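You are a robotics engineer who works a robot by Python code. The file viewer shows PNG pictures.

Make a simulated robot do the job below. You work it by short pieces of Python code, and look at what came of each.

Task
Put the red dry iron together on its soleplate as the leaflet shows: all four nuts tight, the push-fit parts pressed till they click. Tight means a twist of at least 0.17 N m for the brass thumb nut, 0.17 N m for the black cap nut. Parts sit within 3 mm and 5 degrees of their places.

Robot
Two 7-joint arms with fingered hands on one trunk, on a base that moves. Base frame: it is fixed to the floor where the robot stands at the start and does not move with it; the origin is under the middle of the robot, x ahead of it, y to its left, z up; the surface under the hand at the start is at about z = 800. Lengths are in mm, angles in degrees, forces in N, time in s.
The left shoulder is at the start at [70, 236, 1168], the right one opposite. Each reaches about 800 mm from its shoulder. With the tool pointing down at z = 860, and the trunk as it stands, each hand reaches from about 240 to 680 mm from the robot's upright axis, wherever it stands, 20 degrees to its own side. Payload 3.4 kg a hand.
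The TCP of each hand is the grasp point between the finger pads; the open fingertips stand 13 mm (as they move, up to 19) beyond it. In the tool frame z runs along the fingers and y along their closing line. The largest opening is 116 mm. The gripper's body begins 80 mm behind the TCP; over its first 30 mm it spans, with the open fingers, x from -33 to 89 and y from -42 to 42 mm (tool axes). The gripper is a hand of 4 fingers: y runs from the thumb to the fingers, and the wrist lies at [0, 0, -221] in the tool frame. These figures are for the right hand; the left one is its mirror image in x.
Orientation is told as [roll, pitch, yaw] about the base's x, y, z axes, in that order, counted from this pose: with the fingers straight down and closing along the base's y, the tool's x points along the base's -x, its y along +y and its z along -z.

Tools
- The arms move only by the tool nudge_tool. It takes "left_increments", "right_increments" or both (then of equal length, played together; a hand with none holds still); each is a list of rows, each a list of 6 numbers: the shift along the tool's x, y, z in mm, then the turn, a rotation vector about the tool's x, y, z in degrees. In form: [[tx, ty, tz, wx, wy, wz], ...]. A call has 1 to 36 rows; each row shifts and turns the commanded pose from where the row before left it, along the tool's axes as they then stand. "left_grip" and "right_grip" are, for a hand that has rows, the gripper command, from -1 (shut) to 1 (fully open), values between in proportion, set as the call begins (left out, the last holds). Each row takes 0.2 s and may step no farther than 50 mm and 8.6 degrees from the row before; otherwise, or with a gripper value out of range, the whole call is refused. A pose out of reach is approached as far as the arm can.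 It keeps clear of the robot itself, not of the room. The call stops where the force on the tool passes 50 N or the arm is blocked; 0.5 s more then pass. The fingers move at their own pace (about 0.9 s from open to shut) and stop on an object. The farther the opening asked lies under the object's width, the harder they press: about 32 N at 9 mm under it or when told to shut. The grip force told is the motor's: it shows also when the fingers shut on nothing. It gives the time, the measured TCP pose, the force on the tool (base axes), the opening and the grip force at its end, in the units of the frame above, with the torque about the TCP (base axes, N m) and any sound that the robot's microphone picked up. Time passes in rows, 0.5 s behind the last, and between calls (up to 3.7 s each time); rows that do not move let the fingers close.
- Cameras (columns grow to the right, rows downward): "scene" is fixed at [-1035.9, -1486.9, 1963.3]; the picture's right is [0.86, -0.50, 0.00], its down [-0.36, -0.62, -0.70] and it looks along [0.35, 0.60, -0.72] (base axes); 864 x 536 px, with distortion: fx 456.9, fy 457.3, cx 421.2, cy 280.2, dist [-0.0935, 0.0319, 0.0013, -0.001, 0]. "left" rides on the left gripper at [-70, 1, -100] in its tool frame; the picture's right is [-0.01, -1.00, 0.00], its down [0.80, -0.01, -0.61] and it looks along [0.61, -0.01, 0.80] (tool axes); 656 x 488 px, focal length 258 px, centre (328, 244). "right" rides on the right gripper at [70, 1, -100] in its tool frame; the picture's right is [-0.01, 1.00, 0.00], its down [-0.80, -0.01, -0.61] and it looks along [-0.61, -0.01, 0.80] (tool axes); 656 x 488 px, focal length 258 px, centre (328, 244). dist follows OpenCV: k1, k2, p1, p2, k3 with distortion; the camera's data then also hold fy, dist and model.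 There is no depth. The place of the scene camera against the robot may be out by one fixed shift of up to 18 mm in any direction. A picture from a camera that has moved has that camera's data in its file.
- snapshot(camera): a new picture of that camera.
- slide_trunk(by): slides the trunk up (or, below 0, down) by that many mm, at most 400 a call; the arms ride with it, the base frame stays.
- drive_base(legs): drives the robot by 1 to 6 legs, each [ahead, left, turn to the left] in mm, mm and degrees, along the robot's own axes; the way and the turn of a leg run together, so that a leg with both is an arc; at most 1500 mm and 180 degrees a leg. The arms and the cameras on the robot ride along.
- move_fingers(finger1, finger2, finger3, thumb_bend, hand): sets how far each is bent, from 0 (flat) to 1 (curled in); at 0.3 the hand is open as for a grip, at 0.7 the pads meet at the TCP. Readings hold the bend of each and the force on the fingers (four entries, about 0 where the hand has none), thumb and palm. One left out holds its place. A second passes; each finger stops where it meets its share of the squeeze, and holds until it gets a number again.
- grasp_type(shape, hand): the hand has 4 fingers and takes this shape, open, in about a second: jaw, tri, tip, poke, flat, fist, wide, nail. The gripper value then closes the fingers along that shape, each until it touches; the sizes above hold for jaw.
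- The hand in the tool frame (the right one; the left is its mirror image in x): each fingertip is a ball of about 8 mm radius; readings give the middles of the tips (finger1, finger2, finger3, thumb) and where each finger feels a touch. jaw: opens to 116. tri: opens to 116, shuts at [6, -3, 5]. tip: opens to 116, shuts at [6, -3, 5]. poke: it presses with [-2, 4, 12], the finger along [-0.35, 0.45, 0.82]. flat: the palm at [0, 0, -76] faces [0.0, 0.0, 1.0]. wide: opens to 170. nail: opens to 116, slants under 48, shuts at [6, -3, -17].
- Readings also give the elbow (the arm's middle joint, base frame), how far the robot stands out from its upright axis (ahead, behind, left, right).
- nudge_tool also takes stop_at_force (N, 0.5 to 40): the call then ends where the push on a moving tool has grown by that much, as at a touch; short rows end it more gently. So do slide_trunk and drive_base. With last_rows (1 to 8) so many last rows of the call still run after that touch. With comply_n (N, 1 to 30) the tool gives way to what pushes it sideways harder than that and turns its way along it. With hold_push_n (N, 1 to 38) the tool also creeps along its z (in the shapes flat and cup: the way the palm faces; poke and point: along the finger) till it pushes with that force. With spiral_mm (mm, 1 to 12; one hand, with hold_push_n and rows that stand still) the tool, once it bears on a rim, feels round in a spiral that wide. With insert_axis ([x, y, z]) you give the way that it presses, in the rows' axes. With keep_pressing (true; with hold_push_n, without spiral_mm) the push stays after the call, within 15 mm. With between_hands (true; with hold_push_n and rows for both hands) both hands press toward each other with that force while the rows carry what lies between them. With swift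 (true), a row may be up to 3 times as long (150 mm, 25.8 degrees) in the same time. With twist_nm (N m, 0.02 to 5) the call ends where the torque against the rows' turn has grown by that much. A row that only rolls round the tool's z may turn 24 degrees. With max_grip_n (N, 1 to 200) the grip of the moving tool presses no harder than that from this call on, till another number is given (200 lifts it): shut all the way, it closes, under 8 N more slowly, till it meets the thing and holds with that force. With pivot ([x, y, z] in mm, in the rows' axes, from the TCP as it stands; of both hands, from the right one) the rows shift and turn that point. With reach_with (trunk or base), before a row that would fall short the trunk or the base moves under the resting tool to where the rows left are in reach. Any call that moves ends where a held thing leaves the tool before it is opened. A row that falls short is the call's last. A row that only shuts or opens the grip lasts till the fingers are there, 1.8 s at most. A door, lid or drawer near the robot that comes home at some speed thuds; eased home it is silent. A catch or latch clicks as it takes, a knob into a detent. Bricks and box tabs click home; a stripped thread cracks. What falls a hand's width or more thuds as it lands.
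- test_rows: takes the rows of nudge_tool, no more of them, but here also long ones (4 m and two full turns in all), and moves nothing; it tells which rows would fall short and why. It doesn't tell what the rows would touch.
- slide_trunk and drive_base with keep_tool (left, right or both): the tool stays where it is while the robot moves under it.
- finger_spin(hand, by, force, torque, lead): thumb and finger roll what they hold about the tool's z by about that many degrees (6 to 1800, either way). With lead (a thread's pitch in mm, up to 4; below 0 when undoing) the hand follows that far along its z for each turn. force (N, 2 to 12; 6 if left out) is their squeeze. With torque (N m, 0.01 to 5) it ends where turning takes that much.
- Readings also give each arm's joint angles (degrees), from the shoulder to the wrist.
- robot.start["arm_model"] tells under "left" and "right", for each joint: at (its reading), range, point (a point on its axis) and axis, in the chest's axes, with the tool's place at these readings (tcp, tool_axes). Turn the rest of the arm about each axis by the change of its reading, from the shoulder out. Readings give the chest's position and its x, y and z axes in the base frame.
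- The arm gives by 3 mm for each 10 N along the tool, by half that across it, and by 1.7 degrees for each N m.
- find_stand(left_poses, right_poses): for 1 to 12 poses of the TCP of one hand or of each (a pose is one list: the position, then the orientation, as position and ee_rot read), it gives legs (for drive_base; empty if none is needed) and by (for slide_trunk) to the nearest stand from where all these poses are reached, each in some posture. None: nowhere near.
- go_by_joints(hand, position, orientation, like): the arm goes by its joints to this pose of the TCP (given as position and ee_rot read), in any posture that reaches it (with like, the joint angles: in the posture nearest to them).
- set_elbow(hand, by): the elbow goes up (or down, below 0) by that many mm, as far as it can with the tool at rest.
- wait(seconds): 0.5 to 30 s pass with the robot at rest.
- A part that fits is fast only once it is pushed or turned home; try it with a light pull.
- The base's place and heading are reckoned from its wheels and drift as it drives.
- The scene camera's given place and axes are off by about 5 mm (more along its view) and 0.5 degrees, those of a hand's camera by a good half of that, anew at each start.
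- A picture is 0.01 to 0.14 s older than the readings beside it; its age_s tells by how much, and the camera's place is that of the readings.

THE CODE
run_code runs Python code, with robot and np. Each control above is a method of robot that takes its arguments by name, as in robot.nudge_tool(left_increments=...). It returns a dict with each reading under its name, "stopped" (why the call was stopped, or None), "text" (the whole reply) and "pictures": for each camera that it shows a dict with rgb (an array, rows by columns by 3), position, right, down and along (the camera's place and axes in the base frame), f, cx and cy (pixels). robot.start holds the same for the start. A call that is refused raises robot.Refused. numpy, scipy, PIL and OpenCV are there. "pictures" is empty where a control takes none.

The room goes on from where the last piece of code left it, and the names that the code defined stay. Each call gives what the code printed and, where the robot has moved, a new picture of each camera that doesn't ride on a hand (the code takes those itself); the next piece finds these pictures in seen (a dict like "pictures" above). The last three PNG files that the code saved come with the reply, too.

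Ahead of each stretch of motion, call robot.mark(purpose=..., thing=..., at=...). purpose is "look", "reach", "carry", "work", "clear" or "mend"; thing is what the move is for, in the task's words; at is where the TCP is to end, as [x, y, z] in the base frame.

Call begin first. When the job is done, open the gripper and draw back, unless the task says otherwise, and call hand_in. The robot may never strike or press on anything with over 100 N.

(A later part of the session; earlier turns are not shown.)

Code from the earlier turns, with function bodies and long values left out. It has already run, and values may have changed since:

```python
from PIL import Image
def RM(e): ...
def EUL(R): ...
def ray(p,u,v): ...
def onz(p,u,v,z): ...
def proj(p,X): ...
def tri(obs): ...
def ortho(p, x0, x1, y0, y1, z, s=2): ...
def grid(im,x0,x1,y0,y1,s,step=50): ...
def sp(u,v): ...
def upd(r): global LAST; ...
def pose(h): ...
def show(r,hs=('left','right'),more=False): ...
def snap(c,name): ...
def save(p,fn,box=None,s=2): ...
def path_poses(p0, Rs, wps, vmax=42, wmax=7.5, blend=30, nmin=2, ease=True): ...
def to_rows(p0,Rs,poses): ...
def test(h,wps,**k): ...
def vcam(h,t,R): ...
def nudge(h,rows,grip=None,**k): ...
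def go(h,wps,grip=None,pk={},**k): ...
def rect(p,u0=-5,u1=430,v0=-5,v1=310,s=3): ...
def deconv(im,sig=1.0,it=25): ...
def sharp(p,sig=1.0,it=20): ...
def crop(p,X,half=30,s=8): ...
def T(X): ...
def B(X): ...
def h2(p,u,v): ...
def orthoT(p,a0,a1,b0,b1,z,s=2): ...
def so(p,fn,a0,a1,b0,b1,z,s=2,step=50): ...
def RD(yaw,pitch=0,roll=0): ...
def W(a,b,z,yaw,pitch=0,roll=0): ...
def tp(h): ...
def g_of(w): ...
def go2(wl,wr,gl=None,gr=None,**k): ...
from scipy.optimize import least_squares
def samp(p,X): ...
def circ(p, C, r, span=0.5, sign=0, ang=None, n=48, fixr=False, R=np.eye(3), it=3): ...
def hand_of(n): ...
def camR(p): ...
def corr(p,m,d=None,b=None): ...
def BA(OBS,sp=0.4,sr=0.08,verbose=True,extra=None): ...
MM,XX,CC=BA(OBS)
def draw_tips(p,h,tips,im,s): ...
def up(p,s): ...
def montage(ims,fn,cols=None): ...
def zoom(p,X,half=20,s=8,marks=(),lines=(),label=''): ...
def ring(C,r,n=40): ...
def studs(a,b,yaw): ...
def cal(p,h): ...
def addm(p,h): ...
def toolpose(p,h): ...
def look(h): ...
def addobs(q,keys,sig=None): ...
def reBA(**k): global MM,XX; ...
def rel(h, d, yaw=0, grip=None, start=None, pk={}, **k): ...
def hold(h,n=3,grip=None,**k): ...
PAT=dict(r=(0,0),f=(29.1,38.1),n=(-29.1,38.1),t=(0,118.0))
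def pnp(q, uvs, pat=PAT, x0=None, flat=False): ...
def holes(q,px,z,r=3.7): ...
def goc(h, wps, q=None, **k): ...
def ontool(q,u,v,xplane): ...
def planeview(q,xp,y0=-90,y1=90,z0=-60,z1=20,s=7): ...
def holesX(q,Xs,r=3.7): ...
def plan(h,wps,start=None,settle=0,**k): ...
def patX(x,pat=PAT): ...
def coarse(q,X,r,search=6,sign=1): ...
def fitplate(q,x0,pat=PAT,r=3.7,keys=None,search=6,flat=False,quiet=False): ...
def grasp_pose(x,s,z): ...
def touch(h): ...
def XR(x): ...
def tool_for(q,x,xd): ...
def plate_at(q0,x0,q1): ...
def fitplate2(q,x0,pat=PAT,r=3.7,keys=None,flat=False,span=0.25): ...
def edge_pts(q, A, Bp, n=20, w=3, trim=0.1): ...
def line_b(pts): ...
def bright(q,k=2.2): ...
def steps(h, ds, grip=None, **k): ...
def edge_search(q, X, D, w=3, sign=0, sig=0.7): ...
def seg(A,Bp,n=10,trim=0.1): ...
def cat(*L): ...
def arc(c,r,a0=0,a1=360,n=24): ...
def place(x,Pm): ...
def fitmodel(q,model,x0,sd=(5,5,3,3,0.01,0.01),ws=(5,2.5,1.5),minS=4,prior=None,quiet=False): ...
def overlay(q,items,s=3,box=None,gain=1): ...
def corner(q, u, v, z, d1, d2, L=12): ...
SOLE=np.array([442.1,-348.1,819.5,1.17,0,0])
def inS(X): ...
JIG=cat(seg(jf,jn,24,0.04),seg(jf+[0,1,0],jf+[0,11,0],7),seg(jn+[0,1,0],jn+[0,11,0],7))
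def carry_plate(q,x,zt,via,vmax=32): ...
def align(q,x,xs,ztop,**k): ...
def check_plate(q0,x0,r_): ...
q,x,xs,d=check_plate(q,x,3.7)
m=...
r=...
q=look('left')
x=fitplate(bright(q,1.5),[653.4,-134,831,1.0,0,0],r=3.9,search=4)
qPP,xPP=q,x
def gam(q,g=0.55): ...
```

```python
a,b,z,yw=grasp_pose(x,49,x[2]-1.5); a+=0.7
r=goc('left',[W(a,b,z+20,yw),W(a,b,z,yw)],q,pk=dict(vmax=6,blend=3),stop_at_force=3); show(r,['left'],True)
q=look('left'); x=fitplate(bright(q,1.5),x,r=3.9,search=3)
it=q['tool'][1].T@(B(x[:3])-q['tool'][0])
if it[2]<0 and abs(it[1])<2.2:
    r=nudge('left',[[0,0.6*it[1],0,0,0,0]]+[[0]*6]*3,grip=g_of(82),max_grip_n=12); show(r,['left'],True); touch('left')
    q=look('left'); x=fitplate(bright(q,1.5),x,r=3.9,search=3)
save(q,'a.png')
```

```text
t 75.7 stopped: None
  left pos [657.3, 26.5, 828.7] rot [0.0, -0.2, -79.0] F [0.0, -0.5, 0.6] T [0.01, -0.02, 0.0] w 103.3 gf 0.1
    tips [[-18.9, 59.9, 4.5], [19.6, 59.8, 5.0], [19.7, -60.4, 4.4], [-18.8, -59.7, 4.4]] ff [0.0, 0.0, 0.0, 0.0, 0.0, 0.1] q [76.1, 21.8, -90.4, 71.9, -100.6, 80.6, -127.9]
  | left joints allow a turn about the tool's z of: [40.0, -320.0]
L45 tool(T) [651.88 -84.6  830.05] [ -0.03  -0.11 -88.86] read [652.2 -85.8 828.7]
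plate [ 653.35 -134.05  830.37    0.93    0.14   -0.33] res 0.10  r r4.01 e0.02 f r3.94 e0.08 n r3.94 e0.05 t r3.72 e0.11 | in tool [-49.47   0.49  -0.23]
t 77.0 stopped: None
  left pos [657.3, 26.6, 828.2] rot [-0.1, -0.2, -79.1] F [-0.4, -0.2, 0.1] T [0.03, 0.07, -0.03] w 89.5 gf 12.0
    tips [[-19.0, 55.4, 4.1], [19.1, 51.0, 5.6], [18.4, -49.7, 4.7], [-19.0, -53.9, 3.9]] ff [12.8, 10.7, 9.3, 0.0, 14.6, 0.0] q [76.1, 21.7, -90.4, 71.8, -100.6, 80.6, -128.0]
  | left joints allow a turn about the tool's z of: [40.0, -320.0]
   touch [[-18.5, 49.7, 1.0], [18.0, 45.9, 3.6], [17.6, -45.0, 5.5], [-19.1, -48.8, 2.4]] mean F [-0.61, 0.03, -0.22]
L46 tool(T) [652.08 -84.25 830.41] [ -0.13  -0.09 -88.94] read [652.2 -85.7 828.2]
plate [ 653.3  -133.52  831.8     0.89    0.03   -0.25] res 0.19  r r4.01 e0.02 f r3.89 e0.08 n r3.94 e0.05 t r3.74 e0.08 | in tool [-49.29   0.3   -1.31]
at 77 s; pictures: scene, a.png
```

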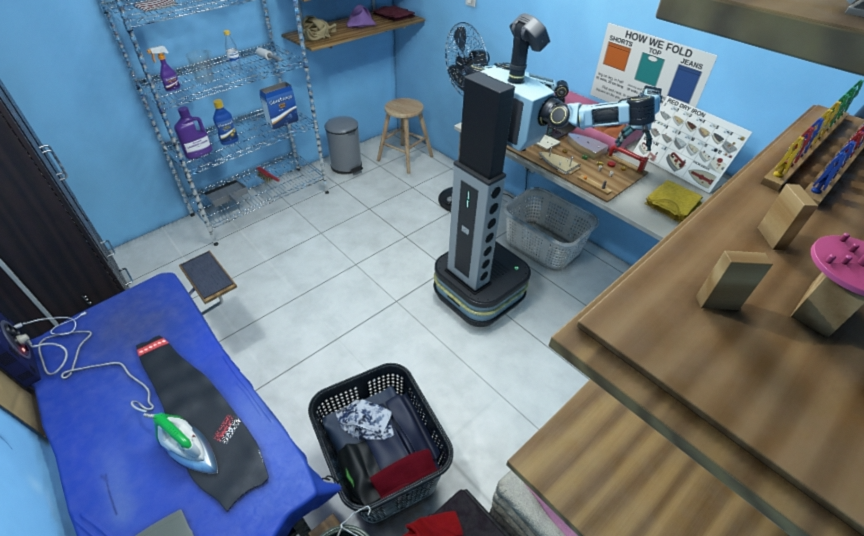

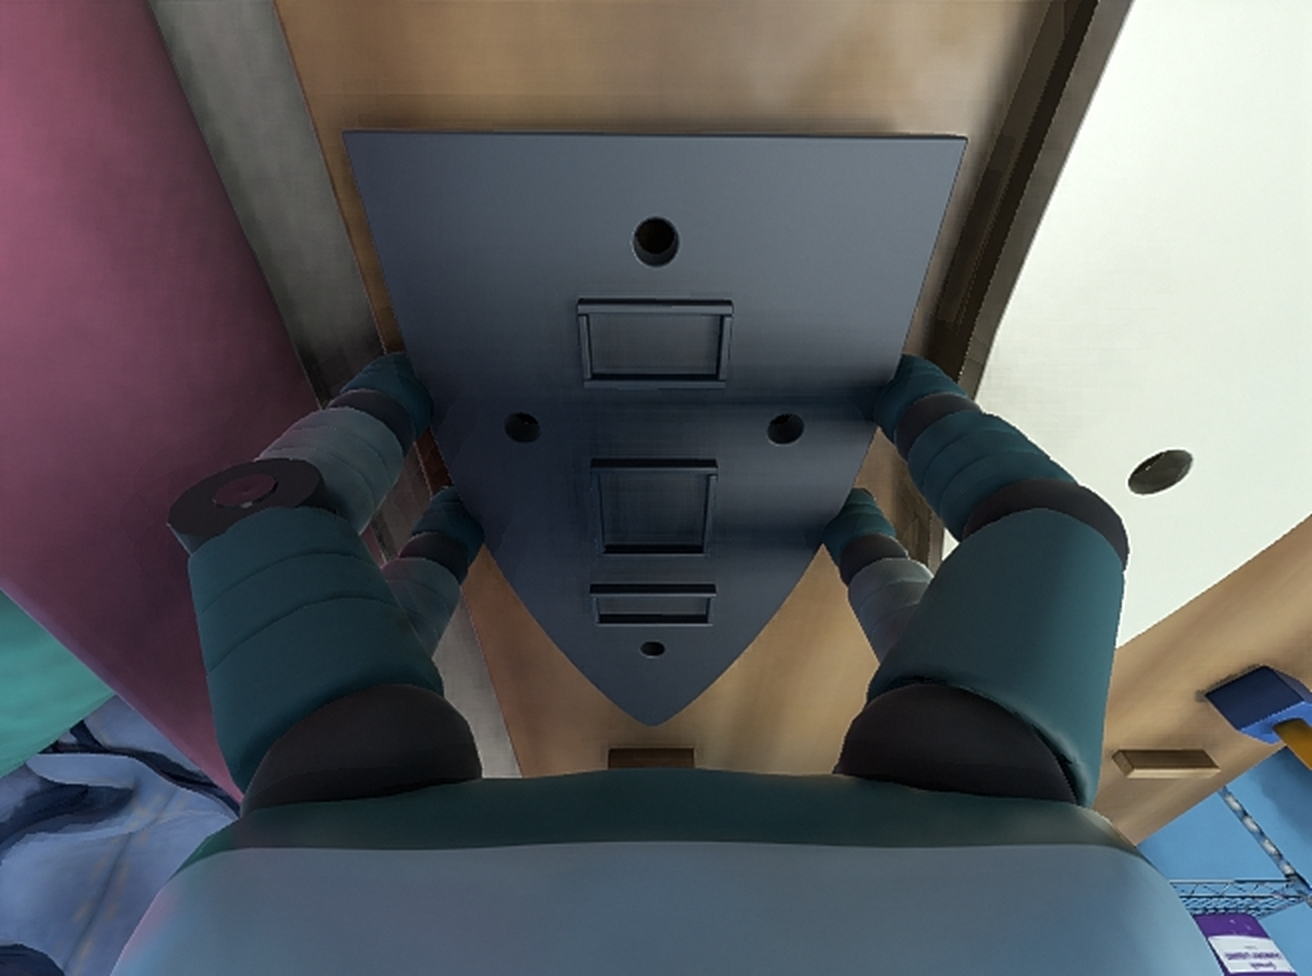

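```python
robot.mark(purpose='carry',thing='pressure plate',at=B([441.1,-299,834]).round().tolist())
q0,x0=q,x
r=carry_plate(q,x,891,[W(635,-86,888,-89)],vmax=28); show(r,['left'],True); touch('left')
q=look('left'); save(q,'a.png')
x=fitplate2(gam(q),plate_at(q0,x0,q),r=4.0)
```

```text
t 81.2 stopped: None
  left pos [485.1, -223.0, 888.1] rot [-0.2, 0.0, -78.8] F [0.7, 0.2, -5.8] T [-0.1, -0.02, 0.0] w 89.6 gf 11.8
    tips [[-19.0, 55.4, 4.1], [19.1, 51.0, 5.6], [18.4, -49.7, 4.7], [-19.0, -53.9, 3.9]] ff [13.2, 10.9, 9.3, 0.1, 14.8, 0.1] q [78.8, -4.8, -91.4, 92.0, -101.1, 89.9, -81.8]
  | left joints allow a turn about the tool's z of: [90.0, -260.0]
   touch [[-18.9, 49.5, 0.8], [18.2, 45.3, 3.3], [17.7, -45.4, 4.0], [-19.1, -49.0, 1.8]] mean F [0.19, -0.48, -6.5]
L47 tool(T) [ 439.44 -302.8   888.11] [ -0.29   0.15 -88.78] read [ 440.1 -302.3  888.1]
plate [ 441.03 -352.02  887.82    1.34    1.25   -0.23] res 0.45  r r4.12 e0.03 f r3.96 e0.13 n r4.00 e0.10 t r3.40 e0.21 | in tool [-49.25   0.55   0.16]
at 81 s; pictures: scene, a.png
```

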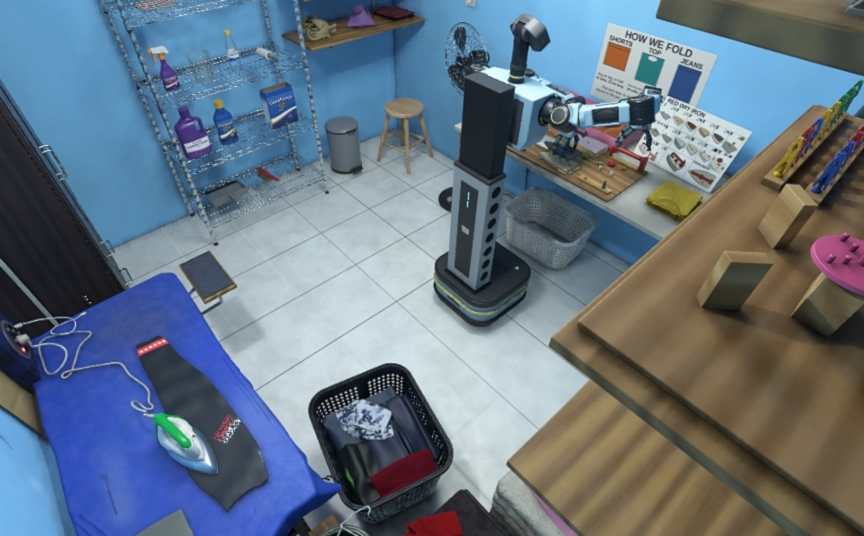

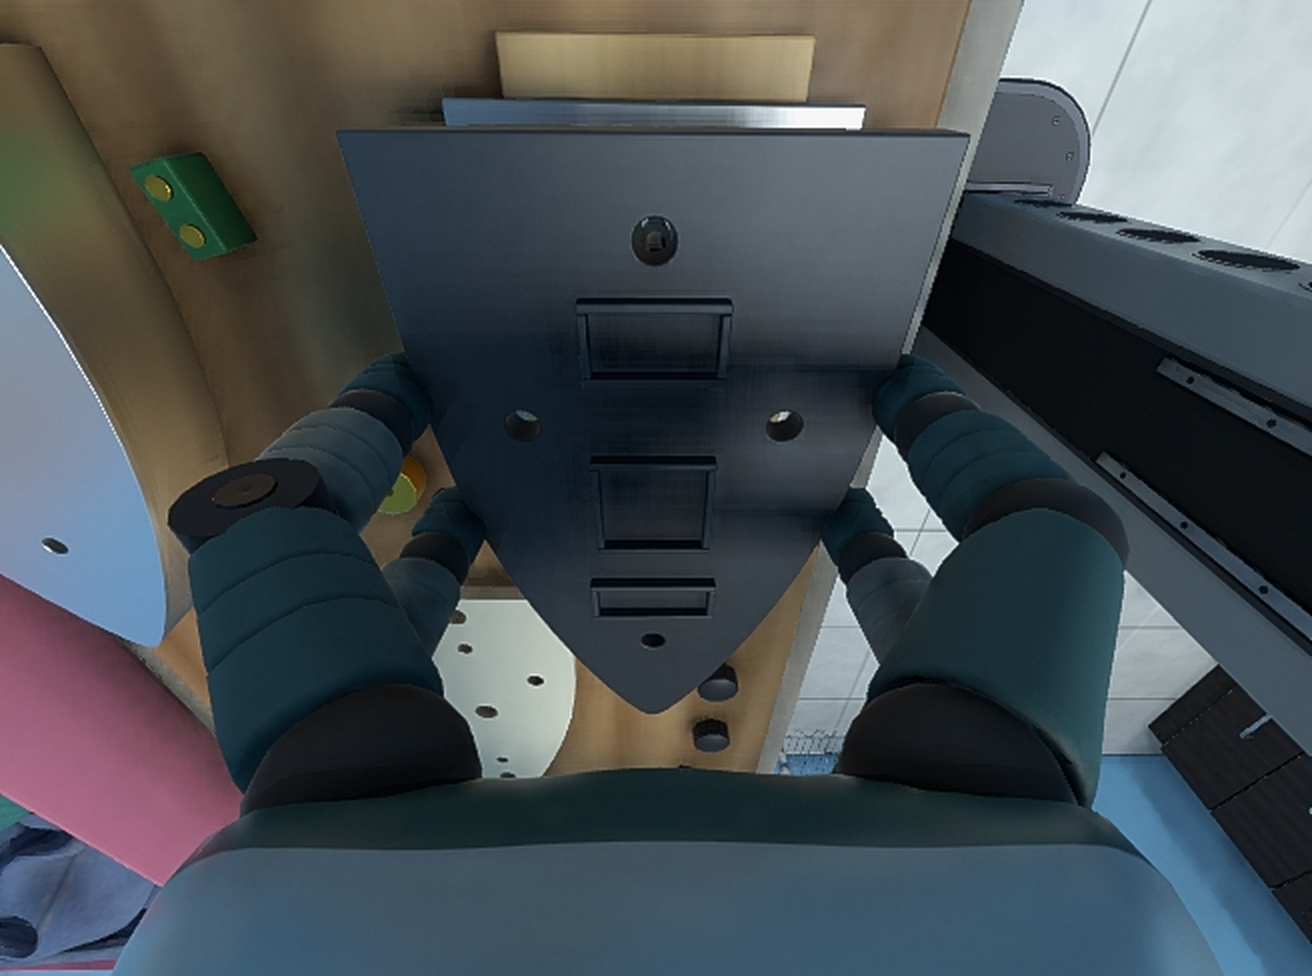

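```python
def outline_guess(hw,s0,s1,sp):
    s=np.linspace(s0+3,s1-6,40); u=np.clip((s-sp)/(s1-sp),0,1); return s,hw*(1-u**2)+1.5*u
def learn_outline(q,x,hw,s0,s1,sp,w=5):
    s,h=outline_guess(hw,s0,s1,sp)
    for ww in (w,2.5,1.5):
        dh=np.gradient(h,s); res=[]
        for sg in (1,-1):
            Pm=np.c_[sg*h,s,0*s]; Dm=np.c_[sg*dh,np.ones_like(s),0*s]; Dm/=np.linalg.norm(Dm,axis=1)[:,None]
            uv,nv,m=edge_search(q,place(x,Pm),Dm@XR(x)[1].T,ww); p,Q=XR(x)
            for (u,v),mm in zip(uv,m):
                d=ray(q,u,v); X=q['position']+d*((p-q['position'])@Q[:,2])/(d@Q[:,2]); l=Q.T@(X-p)
                if mm>6: res.append((l[1],abs(l[0])))
        res=np.array(res)
        F=lambda c,s:c[0]-c[2]*np.clip((s-c[1])/100,0,None)**2-c[3]*np.clip((s-c[1])/100,0,None)**3
        f=least_squares(lambda c:F(c,res[:,0])-res[:,1],[hw,sp,hw*1e4/(s1-sp)**2,0],loss='soft_l1',f_scale=0.1); h=F(f.x,s)
    print('outline',f.x.round(2),np.median(abs(f.fun)).round(3)); return s,h
def outline_model(s,h,s0,z=0):
    dh=np.gradient(h,s); L=[]
    for sg in (1,-1):
        Dm=np.c_[sg*dh,np.ones_like(s),0*s]; L.append((np.c_[sg*h,s,0*s+z],Dm/np.linalg.norm(Dm,axis=1)[:,None]))
    return cat(*L,seg([-h[0],s0,z],[h[0],s0,z],14))
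sO,hO=learn_outline(gam(qPP),xPP,50,-16,165,25)
def fingermask(q,X):
    # True where the view of X is not hidden by a finger (rough: capsules along the tool z through each tip)
    t,R=q['tool']; ok=np.ones(len(X),bool)
    for tip in q['tips']:
        for zz,rad,out in ((0,9.5,0),(-8,9.5,0),(-16,10,0),(-24,11,0),(-32,12,2),(-42,13,4),(-52,14,-2),(-62,14,-10)):
            c=t+R@(tip+[0,np.sign(tip[1])*out,zz]); d=X-q['position']; L=np.linalg.norm(d,axis=1); d/=L[:,None]; v=c-q['position']
            s=np.clip(d@v,0,L); ok&=np.linalg.norm(v-d*s[:,None],axis=1)>rad
    ok&=proj(q,X)[:,1]<378
    return ok
def vis(q,model,x):
    ok=fingermask(q,place(x,model[0])); return model[0][ok],model[1][ok]
PPM=cat(outline_model(sO,hO,-16.05),*[arc([*PAT[k],0],4.0,n=12) for k in PAT])
for qq,xx in ((qPP,xPP),(q0,x0),(q,x)):
    xf=fitmodel(gam(qq),vis(qq,PPM,xx),xx,sd=(5,5,5,3,3,3),ws=(3,1.5,1.5))
x=xf; xs=fitmodel(q,JIG,SOLE,sd=(5,5,1,3,.01,.01),ws=(6,3,1.5))
Image.fromarray(overlay(gam(q),[place(x,vis(q,PPM,x)[0]),place(xs,JIG[0])],3,(150,0,500,380))).save('a.png')
Xs=patX(x); montage([zoom(gam(q),Xs['r'],16,20)],'b.png')
```

```text
outline [49.79 23.65 22.25  0.59] 0.111
fit [ 653.21 -133.51  828.96    1.05    0.1    -0.48] n 142/142 med 0.23 px, out 7
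fit [ 653.33 -132.97  831.19    0.94    0.14   -0.18] n 128/128 med 0.20 px, out 10
fit [ 440.95 -352.34  890.01    1.24   -1.54   -0.15] n 127/128 med 0.17 px, out 4
fit [ 440.51 -348.99  819.69    1.12   -0.      0.  ] n 38/38 med 0.12 px, out 4
at 81 s; pictures: a.png, b.png
```

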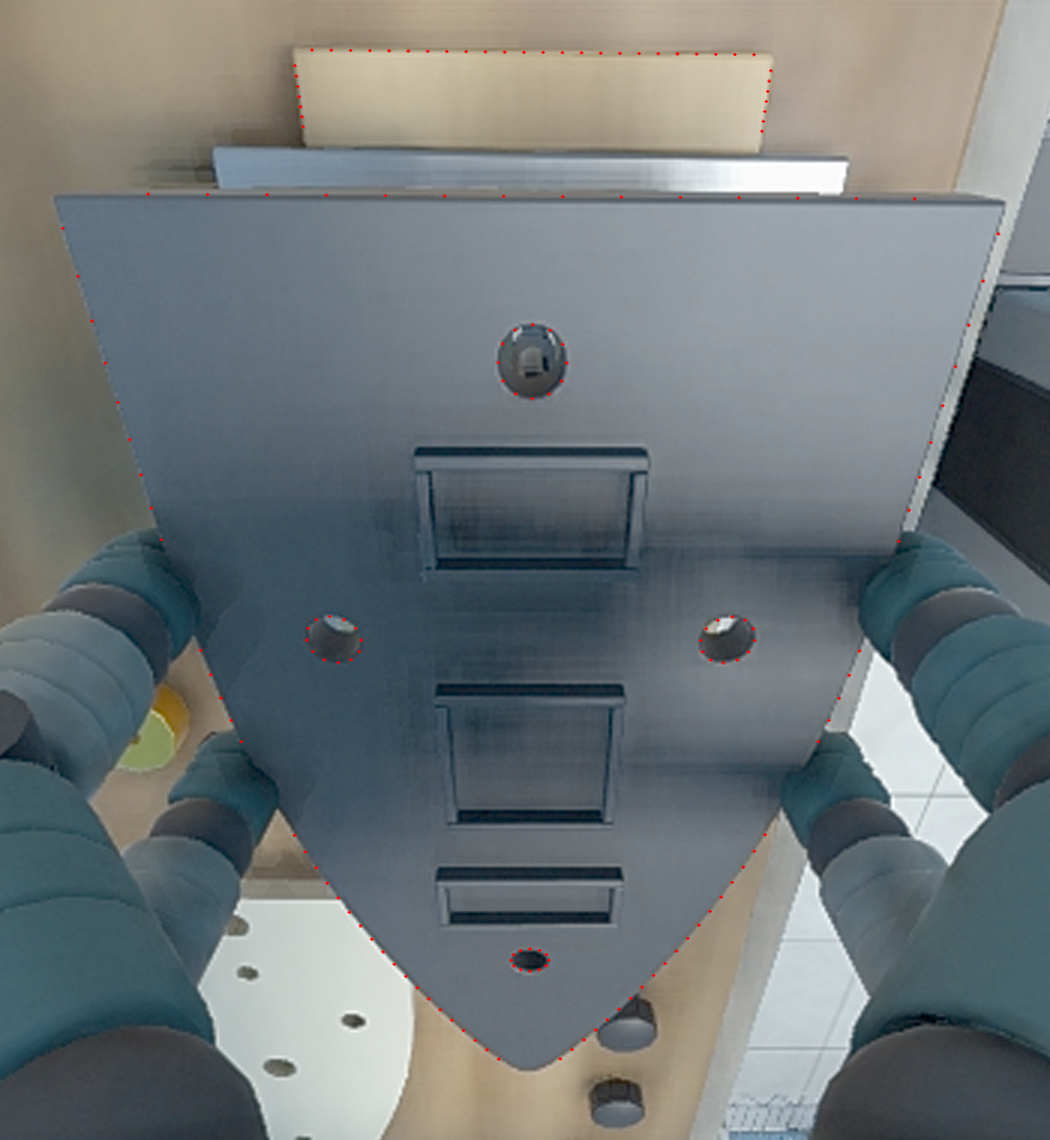

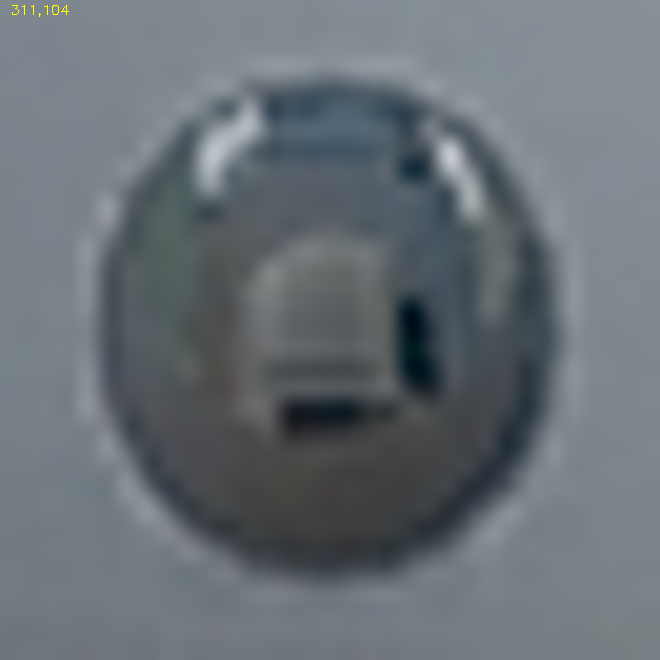

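```python
def check2(q0,x0,model,g=0.55):
    q=look('left'); xg=plate_at(q0,x0,q); x=fitmodel(gam(q,g),vis(q,model,xg),xg,sd=(5,5,5,3,3,3),ws=(4,2,1.5)); xs=fitmodel(q,JIG,SOLE,sd=(5,5,1,3,.01,.01),ws=(6,3,1.5))
    d=(T(place(xs,[[0,0,0],[0,118,0]]))-T(place(x,[[0,0,0],[0,118,0]])))[:,:2]; print('stud - hole',d.round(2).tolist(),'top over sole',round(x[2]-xs[2],1))
    return q,x,xs,d
tg=tool_for(q,x,[xs[0],xs[1]-0.3,887.5,xs[3],0,0])
r=goc('left',[tg],q,pk=dict(vmax=2.5,settle=1),stop_at_force=3); show(r,['left'])
q,x,xs,d=check2(q,x,PPM)
Xs=patX(x); montage([zoom(gam(q),Xs['r'],16,20)],'b.png')
if np.abs(d).max()<1.4 and not r['stopped']:
    m=d.mean(0)*0.7
    r=steps('left',[[m[0],m[1],-1],[0,0,-2],[0,0,-3],[0,0,-4]]+[[0,0,-5]]*4,stop_at_force=4); show(r,['left'],True); touch('left')
    qa=q; q=look('left'); save(q,'a.png'); x=plate_at(qa,x,q); print(x.round(1))
```

```text
t 82.2 stopped: None
  left pos [484.9, -220.5, 886.6] rot [-0.4, 1.7, -78.9] F [-0.3, 0.1, -5.8] T [-0.05, 0.01, 0.03] w 89.6 gf 11.5
  | left joints allow a turn about the tool's z of: [90.0, -260.0]
L48 tool(T) [ 440.43 -299.99  886.14] [ -0.55   1.69 -88.74] read [ 440.3 -299.8  886.6]
fit [ 442.01 -349.58  886.7     1.31   -0.02    0.16] n 128/128 med 0.16 px, out 2
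fit [ 442.   -349.13  818.9     1.25    0.     -0.  ] n 38/38 med 0.14 px, out 3
stud - hole [[-0.01, 0.44], [0.1, 0.45]] top over sole 67.8
t 84.0 stopped: stopped in row 6 (left hand): the force on the tool changed by as much as was asked; the commanded pose now lies on the row's line, as far along as the tool got
  left pos [485.0, -218.5, 877.1] rot [-0.3, 1.7, -78.9] F [0.4, 0.0, -4.0] T [-0.05, 0.02, 0.0] w 89.1 gf 12.3
    tips [[-19.0, 55.4, 4.1], [19.1, 51.0, 5.6], [18.4, -49.7, 4.7], [-19.0, -53.9, 3.9]] ff [13.1, 11.4, 9.3, 0.0, 14.7, 0.1] q [78.3, -5.3, -92.9, 91.0, -101.2, 89.9, -82.1]
  | left joints allow a turn about the tool's z of: [90.0, -260.0]
  | stopped in row 6 (left hand): the force on the tool changed by as much as was asked; the commanded pose now lies on the row's line, as far along as the tool got
   touch [[-18.9, 51.5, 0.4], [18.4, 46.6, 3.2], [17.6, -45.2, 3.9], [-19.2, -48.9, 1.5]] mean F None
L49 tool(T) [ 440.5  -297.41  875.16] [ -0.51   1.67 -88.71] read [ 440.7 -297.9  877.1]
[ 442.1 -347.   875.7    1.3   -0.     0.1]
at 84 s; pictures: scene, b.png, a.png
```

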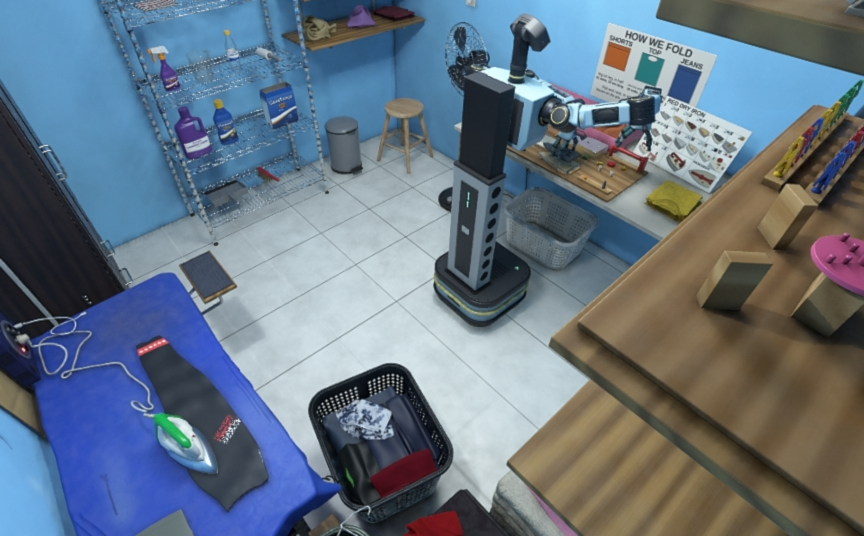

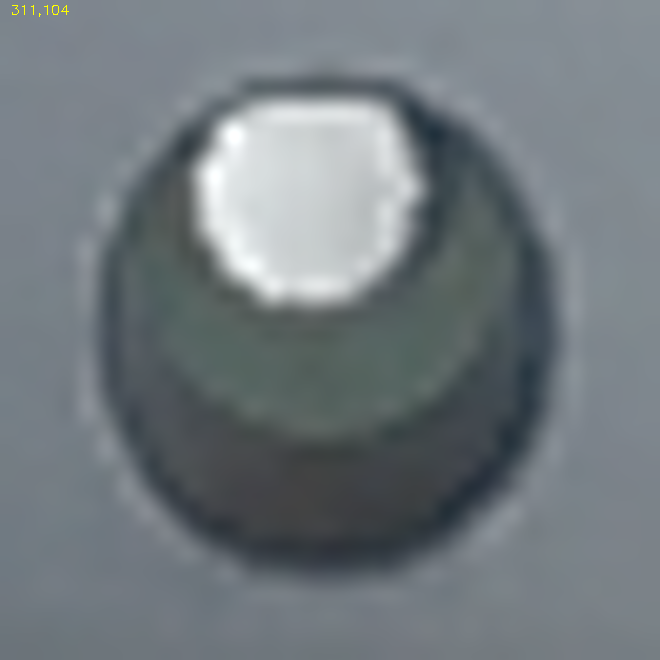

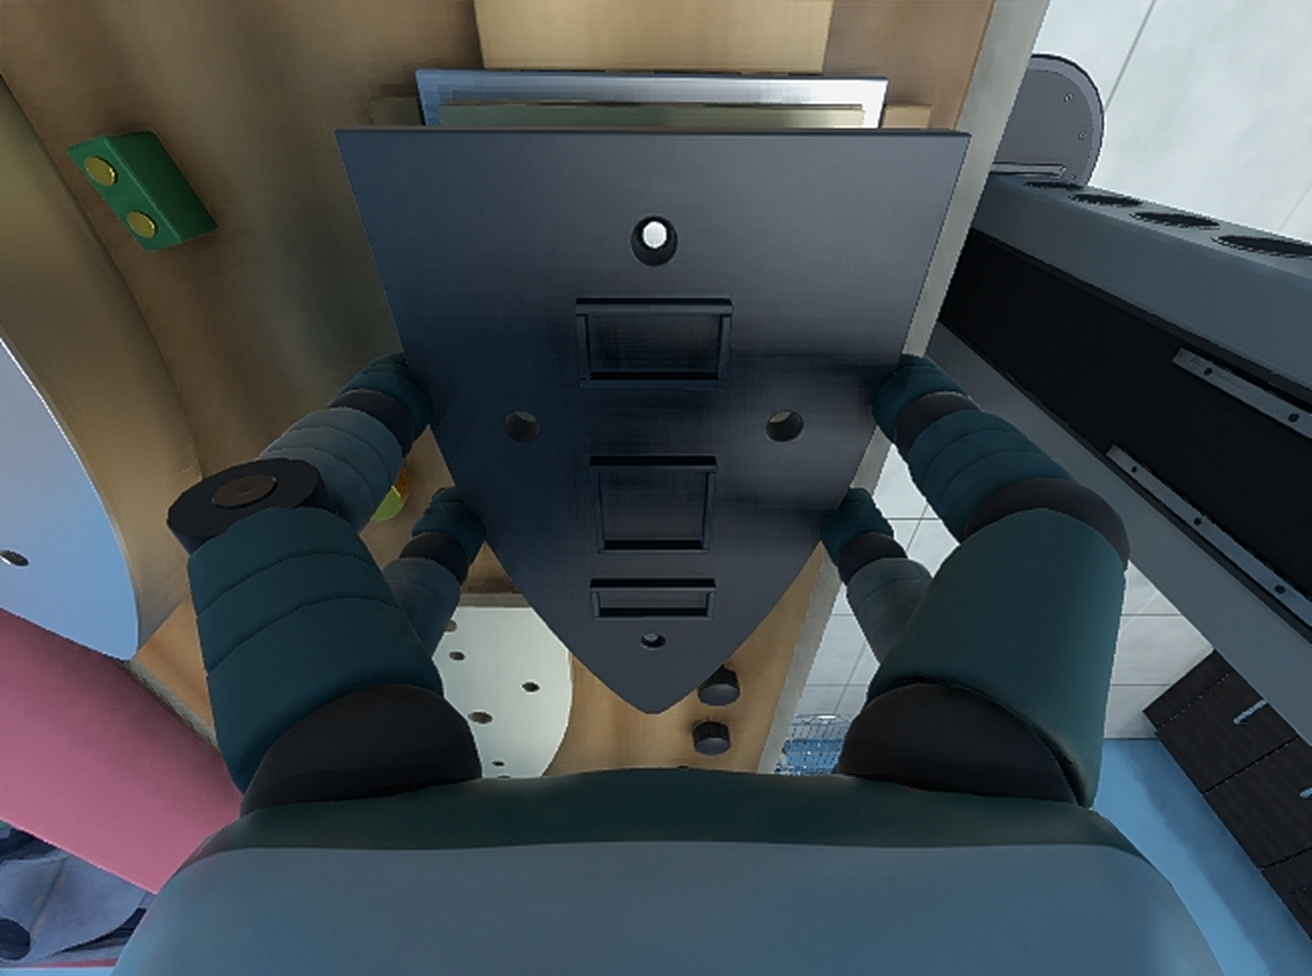

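```python
r=steps('left',[[0,-1.0,0],[0,0,-2],[0,0,-3]]+[[0,0,-5]]*4+[[0,0,-3]]*4+[[0,0,-2]]*4,stop_at_force=5); show(r,['left'],True); touch('left')
qa=q; q=look('left'); save(q,'a.png'); x=plate_at(qa,x,q); print(x.round(1))
```

```text
t 87.9 stopped: stopped in row 15 (left hand): the force on the tool changed by as much as was asked; the commanded pose now lies on the row's line, as far along as the tool got
  left pos [485.5, -220.3, 834.5] rot [-0.4, 1.7, -79.0] F [2.2, -0.2, -0.8] T [-0.04, -0.01, -0.12] w 85.2 gf 12.1
    tips [[-18.2, 52.1, 5.2], [19.0, 47.2, 6.1], [19.4, -47.8, 5.3], [-18.0, -50.9, 4.4]] ff [12.9, 10.6, 9.5, 0.1, 12.7, 0.0] q [75.0, -6.1, -97.3, 87.9, -104.4, 85.6, -83.3]
  | left joints allow a turn about the tool's z of: [90.0, -270.0]
  | stopped in row 15 (left hand): the force on the tool changed by as much as was asked; the commanded pose now lies on the row's line, as far along as the tool got
   touch [[-18.6, 50.3, 2.7], [18.9, 46.3, 6.2], [18.2, -45.1, 5.1], [-19.4, -48.8, 2.9]] mean F None
L50 tool(T) [ 440.61 -300.39  835.85] [ -0.29   1.69 -88.9 ] read [ 440.9 -299.7  834.5]
[ 442.  -350.   836.4    1.1   -0.    -0.1]
at 88 s; pictures: scene, a.png
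```

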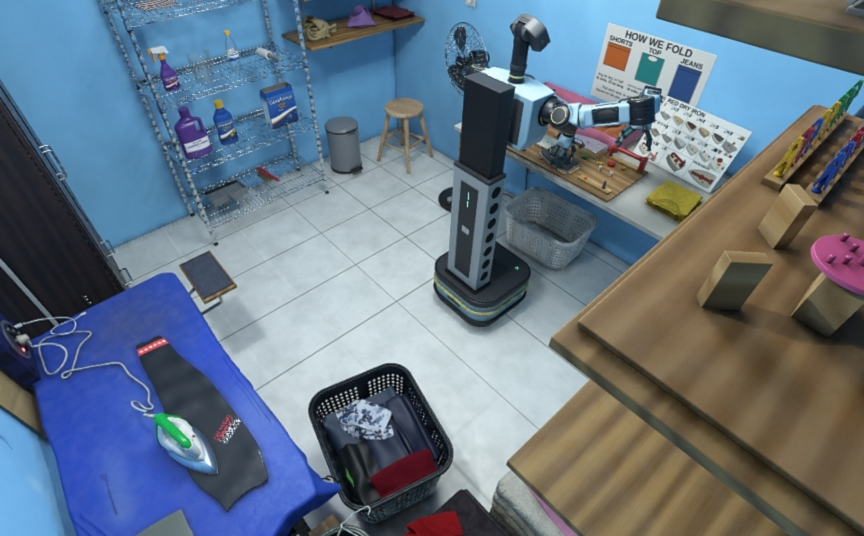

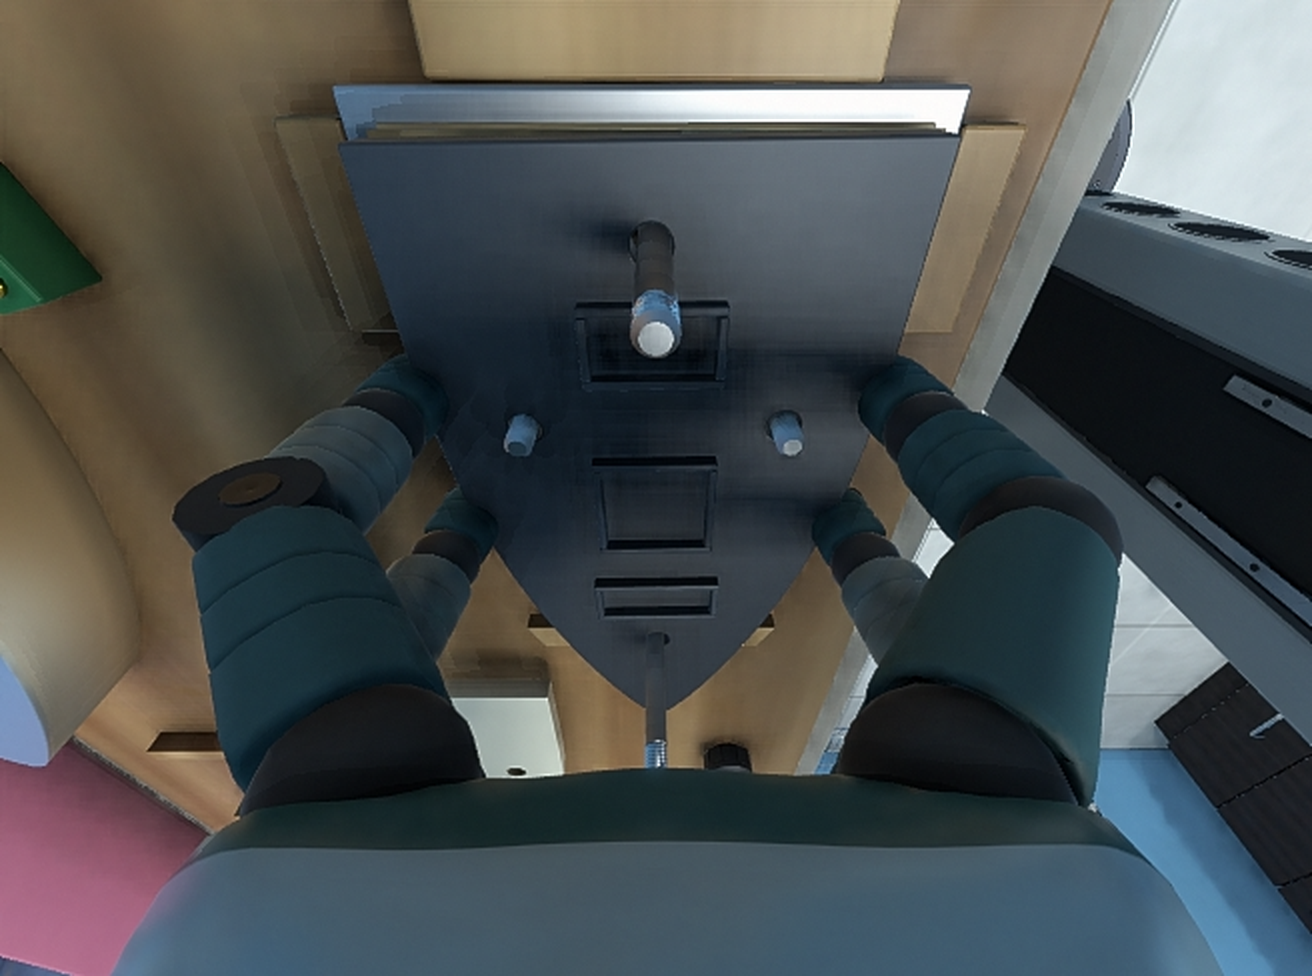

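```python
robot.mark(purpose='clear',thing='pressure plate',at=B([450,-295,900]).round().tolist())
r=hold('left',2,grip=g_of(108)); show(r,['left'])
r=go('left',[W(440.6,-300,865,-89),W(444,-300,900,-89)],pk=dict(vmax=30,settle=1,blend=10)); show(r,['left'],True)
q=look('left'); save(q,'a.png')
xs=fitmodel(q,JIG,SOLE,sd=(5,5,1,3,.01,.01),ws=(6,3,1.5))
OUT=outline_model(sO,hO,-16.05)
xg=np.r_[xs[:2],xs[2]+14.5,xs[3],0,0]; xpp=fitmodel(gam(q),vis(q,OUT,xg),xg,sd=(5,5,5,3,3,3),ws=(2.5,1.5,1.5))
qS=q
montage([zoom(gam(q),B([546,-243.6,820]),30,10),zoom(gam(q),B([470.6,-309,838]),30,10)],'b.png')
```

```text
t 89.7 stopped: None
  left pos [485.4, -220.6, 834.8] rot [-0.4, 1.8, -78.9] F [0.6, 0.4, -0.3] T [-0.02, 0.0, -0.03] w 108.0 gf 0.1
  | left joints allow a turn about the tool's z of: [90.0, -270.0]
t 91.1 stopped: None
  left pos [485.2, -218.4, 898.0] rot [0.0, -0.1, -79.4] F [0.0, -0.3, 0.0] T [-0.01, 0.0, 0.02] w 107.4 gf 0.1
    tips [[-19.0, 62.4, 4.9], [18.5, 61.8, 4.9], [19.4, -62.3, 4.3], [-19.1, -63.1, 3.9]] ff [0.1, 0.0, 0.2, 0.1, 0.0, 0.0] q [80.3, -3.9, -91.0, 93.0, -99.7, 90.0, -82.2]
  | left joints allow a turn about the tool's z of: [90.0, -260.0]
L51 tool(T) [ 443.4  -298.51  898.35] [ -0.12  -0.24 -89.22] read [ 440.9 -297.8  898. ]
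fit [ 442.5  -348.31  820.31    0.71   -0.     -0.  ] n 38/38 med 0.14 px, out 0
fit [ 441.41 -349.35  837.05    1.46   -0.19   -3.06] n 94/94 med 0.25 px, out 10
at 91 s; pictures: scene, a.png, b.png
```

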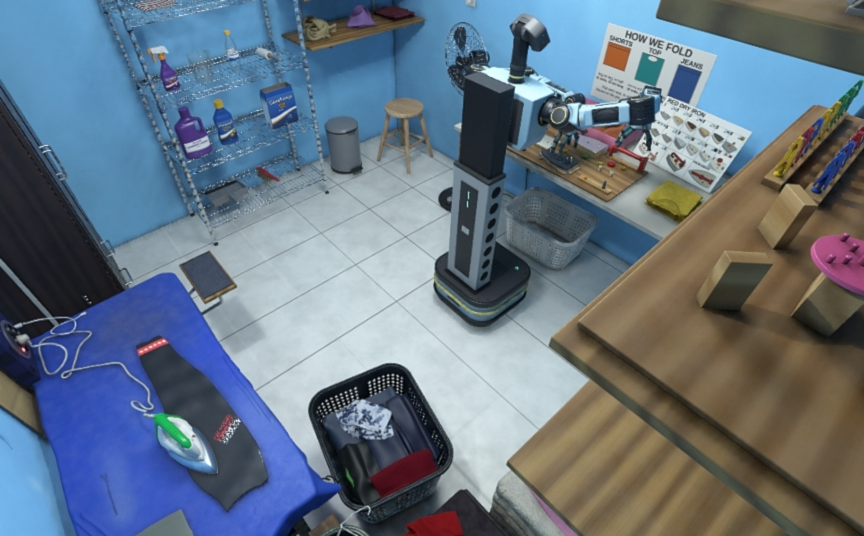

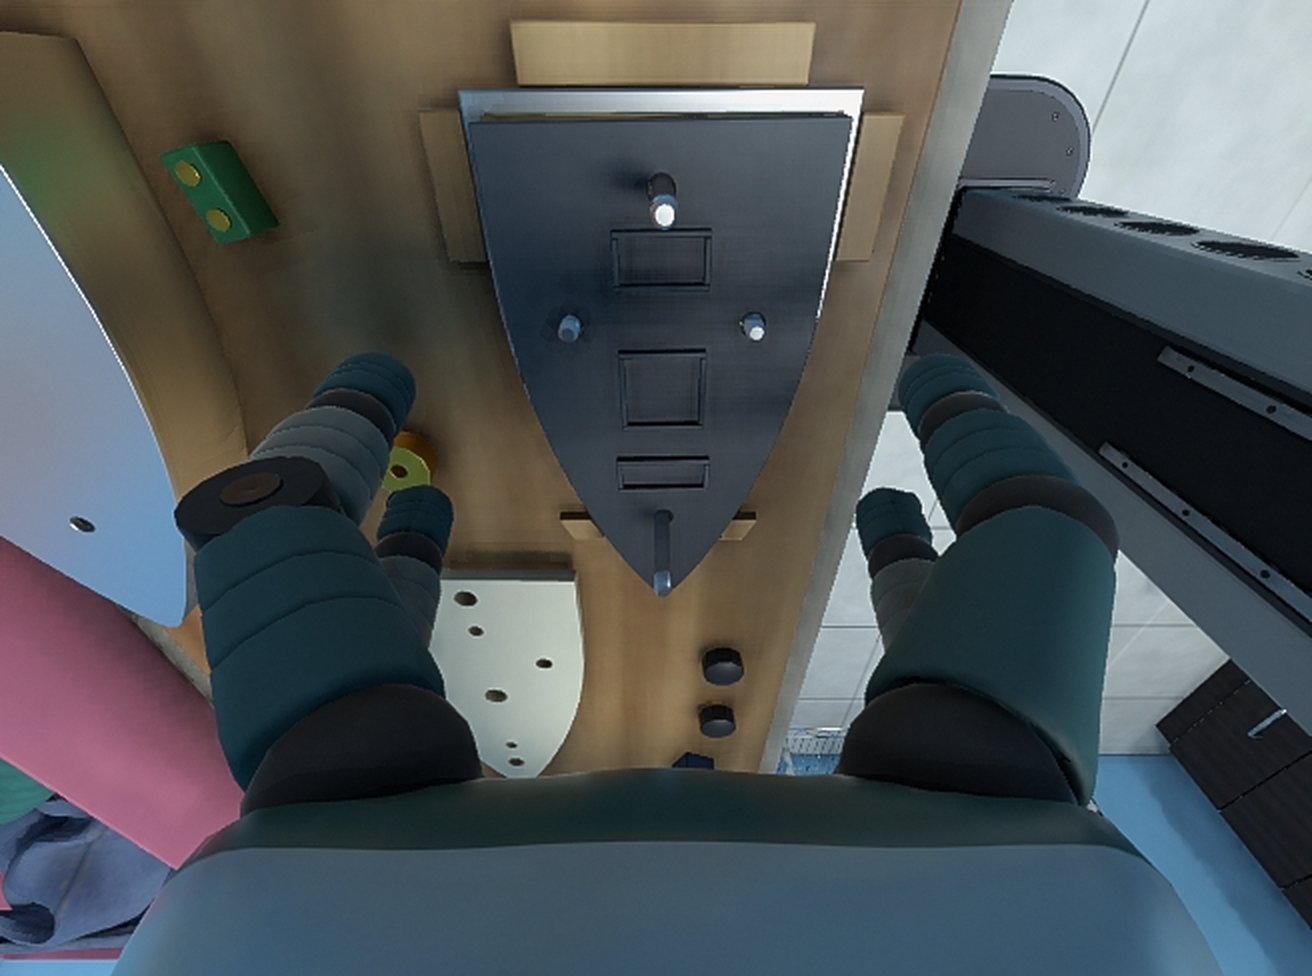

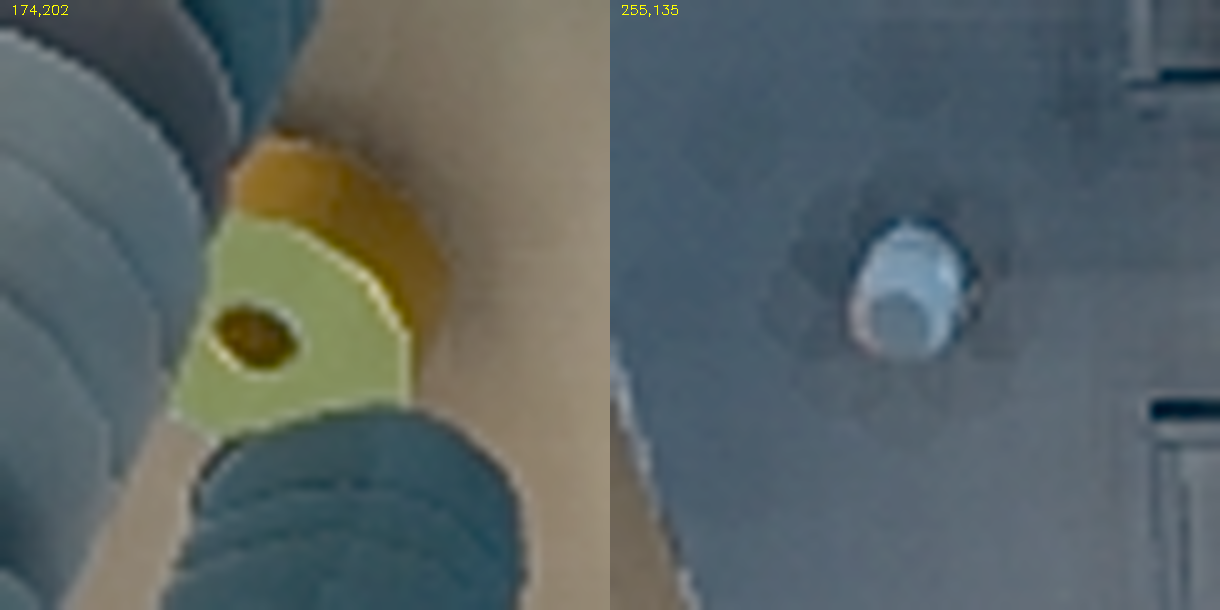

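```python
print('thermostat top before',[ (T(X).round(1),np.array(e).tolist()) for X,e in [tri([h2(CC['L0'],606,196),h2(CC['L1'],484,356),h2(CC['L2'],682,347),h2(CC['R2'],1286,624)])]])
print('now',T(onz(CC['L27'],590,65,811)),T(onz(CC['L44'],1158/2,645/2,811)))
Image.fromarray(overlay(gam(q),[],5,(210,30,450,310))).save('a.png')
montage([zoom(gam(CC['L44']),onz(CC['L44'],610,335,820),45,7),zoom(gam(CC['L46']),onz(CC['L46'],620,355,820),45,7),zoom(gam(CC['L26']),onz(CC['L26'],314,360,820),45,7),zoom(gam(CC['L2']),onz(CC['L2'],340,165,820),45,7)],'b.png',2)
qr=look('right'); save(qr,'c.png')
```

```text
thermostat top before [(array([453.3, -43.6, 851.2]), [[0.4, 0.2], [-0.3, 0.1], [0.3, 0.6], [-1.2, 0.1]])]
now [421.83564141  35.00964901 811.        ] [421.56618325  36.64742412 811.        ]
R52 tool(T) [ 559.75 -556.92  992.29] [ 0.18 -0.37 39.91] read [ 559.3 -557.1  993.6]
at 91 s; pictures: a.png, b.png, c.png
```

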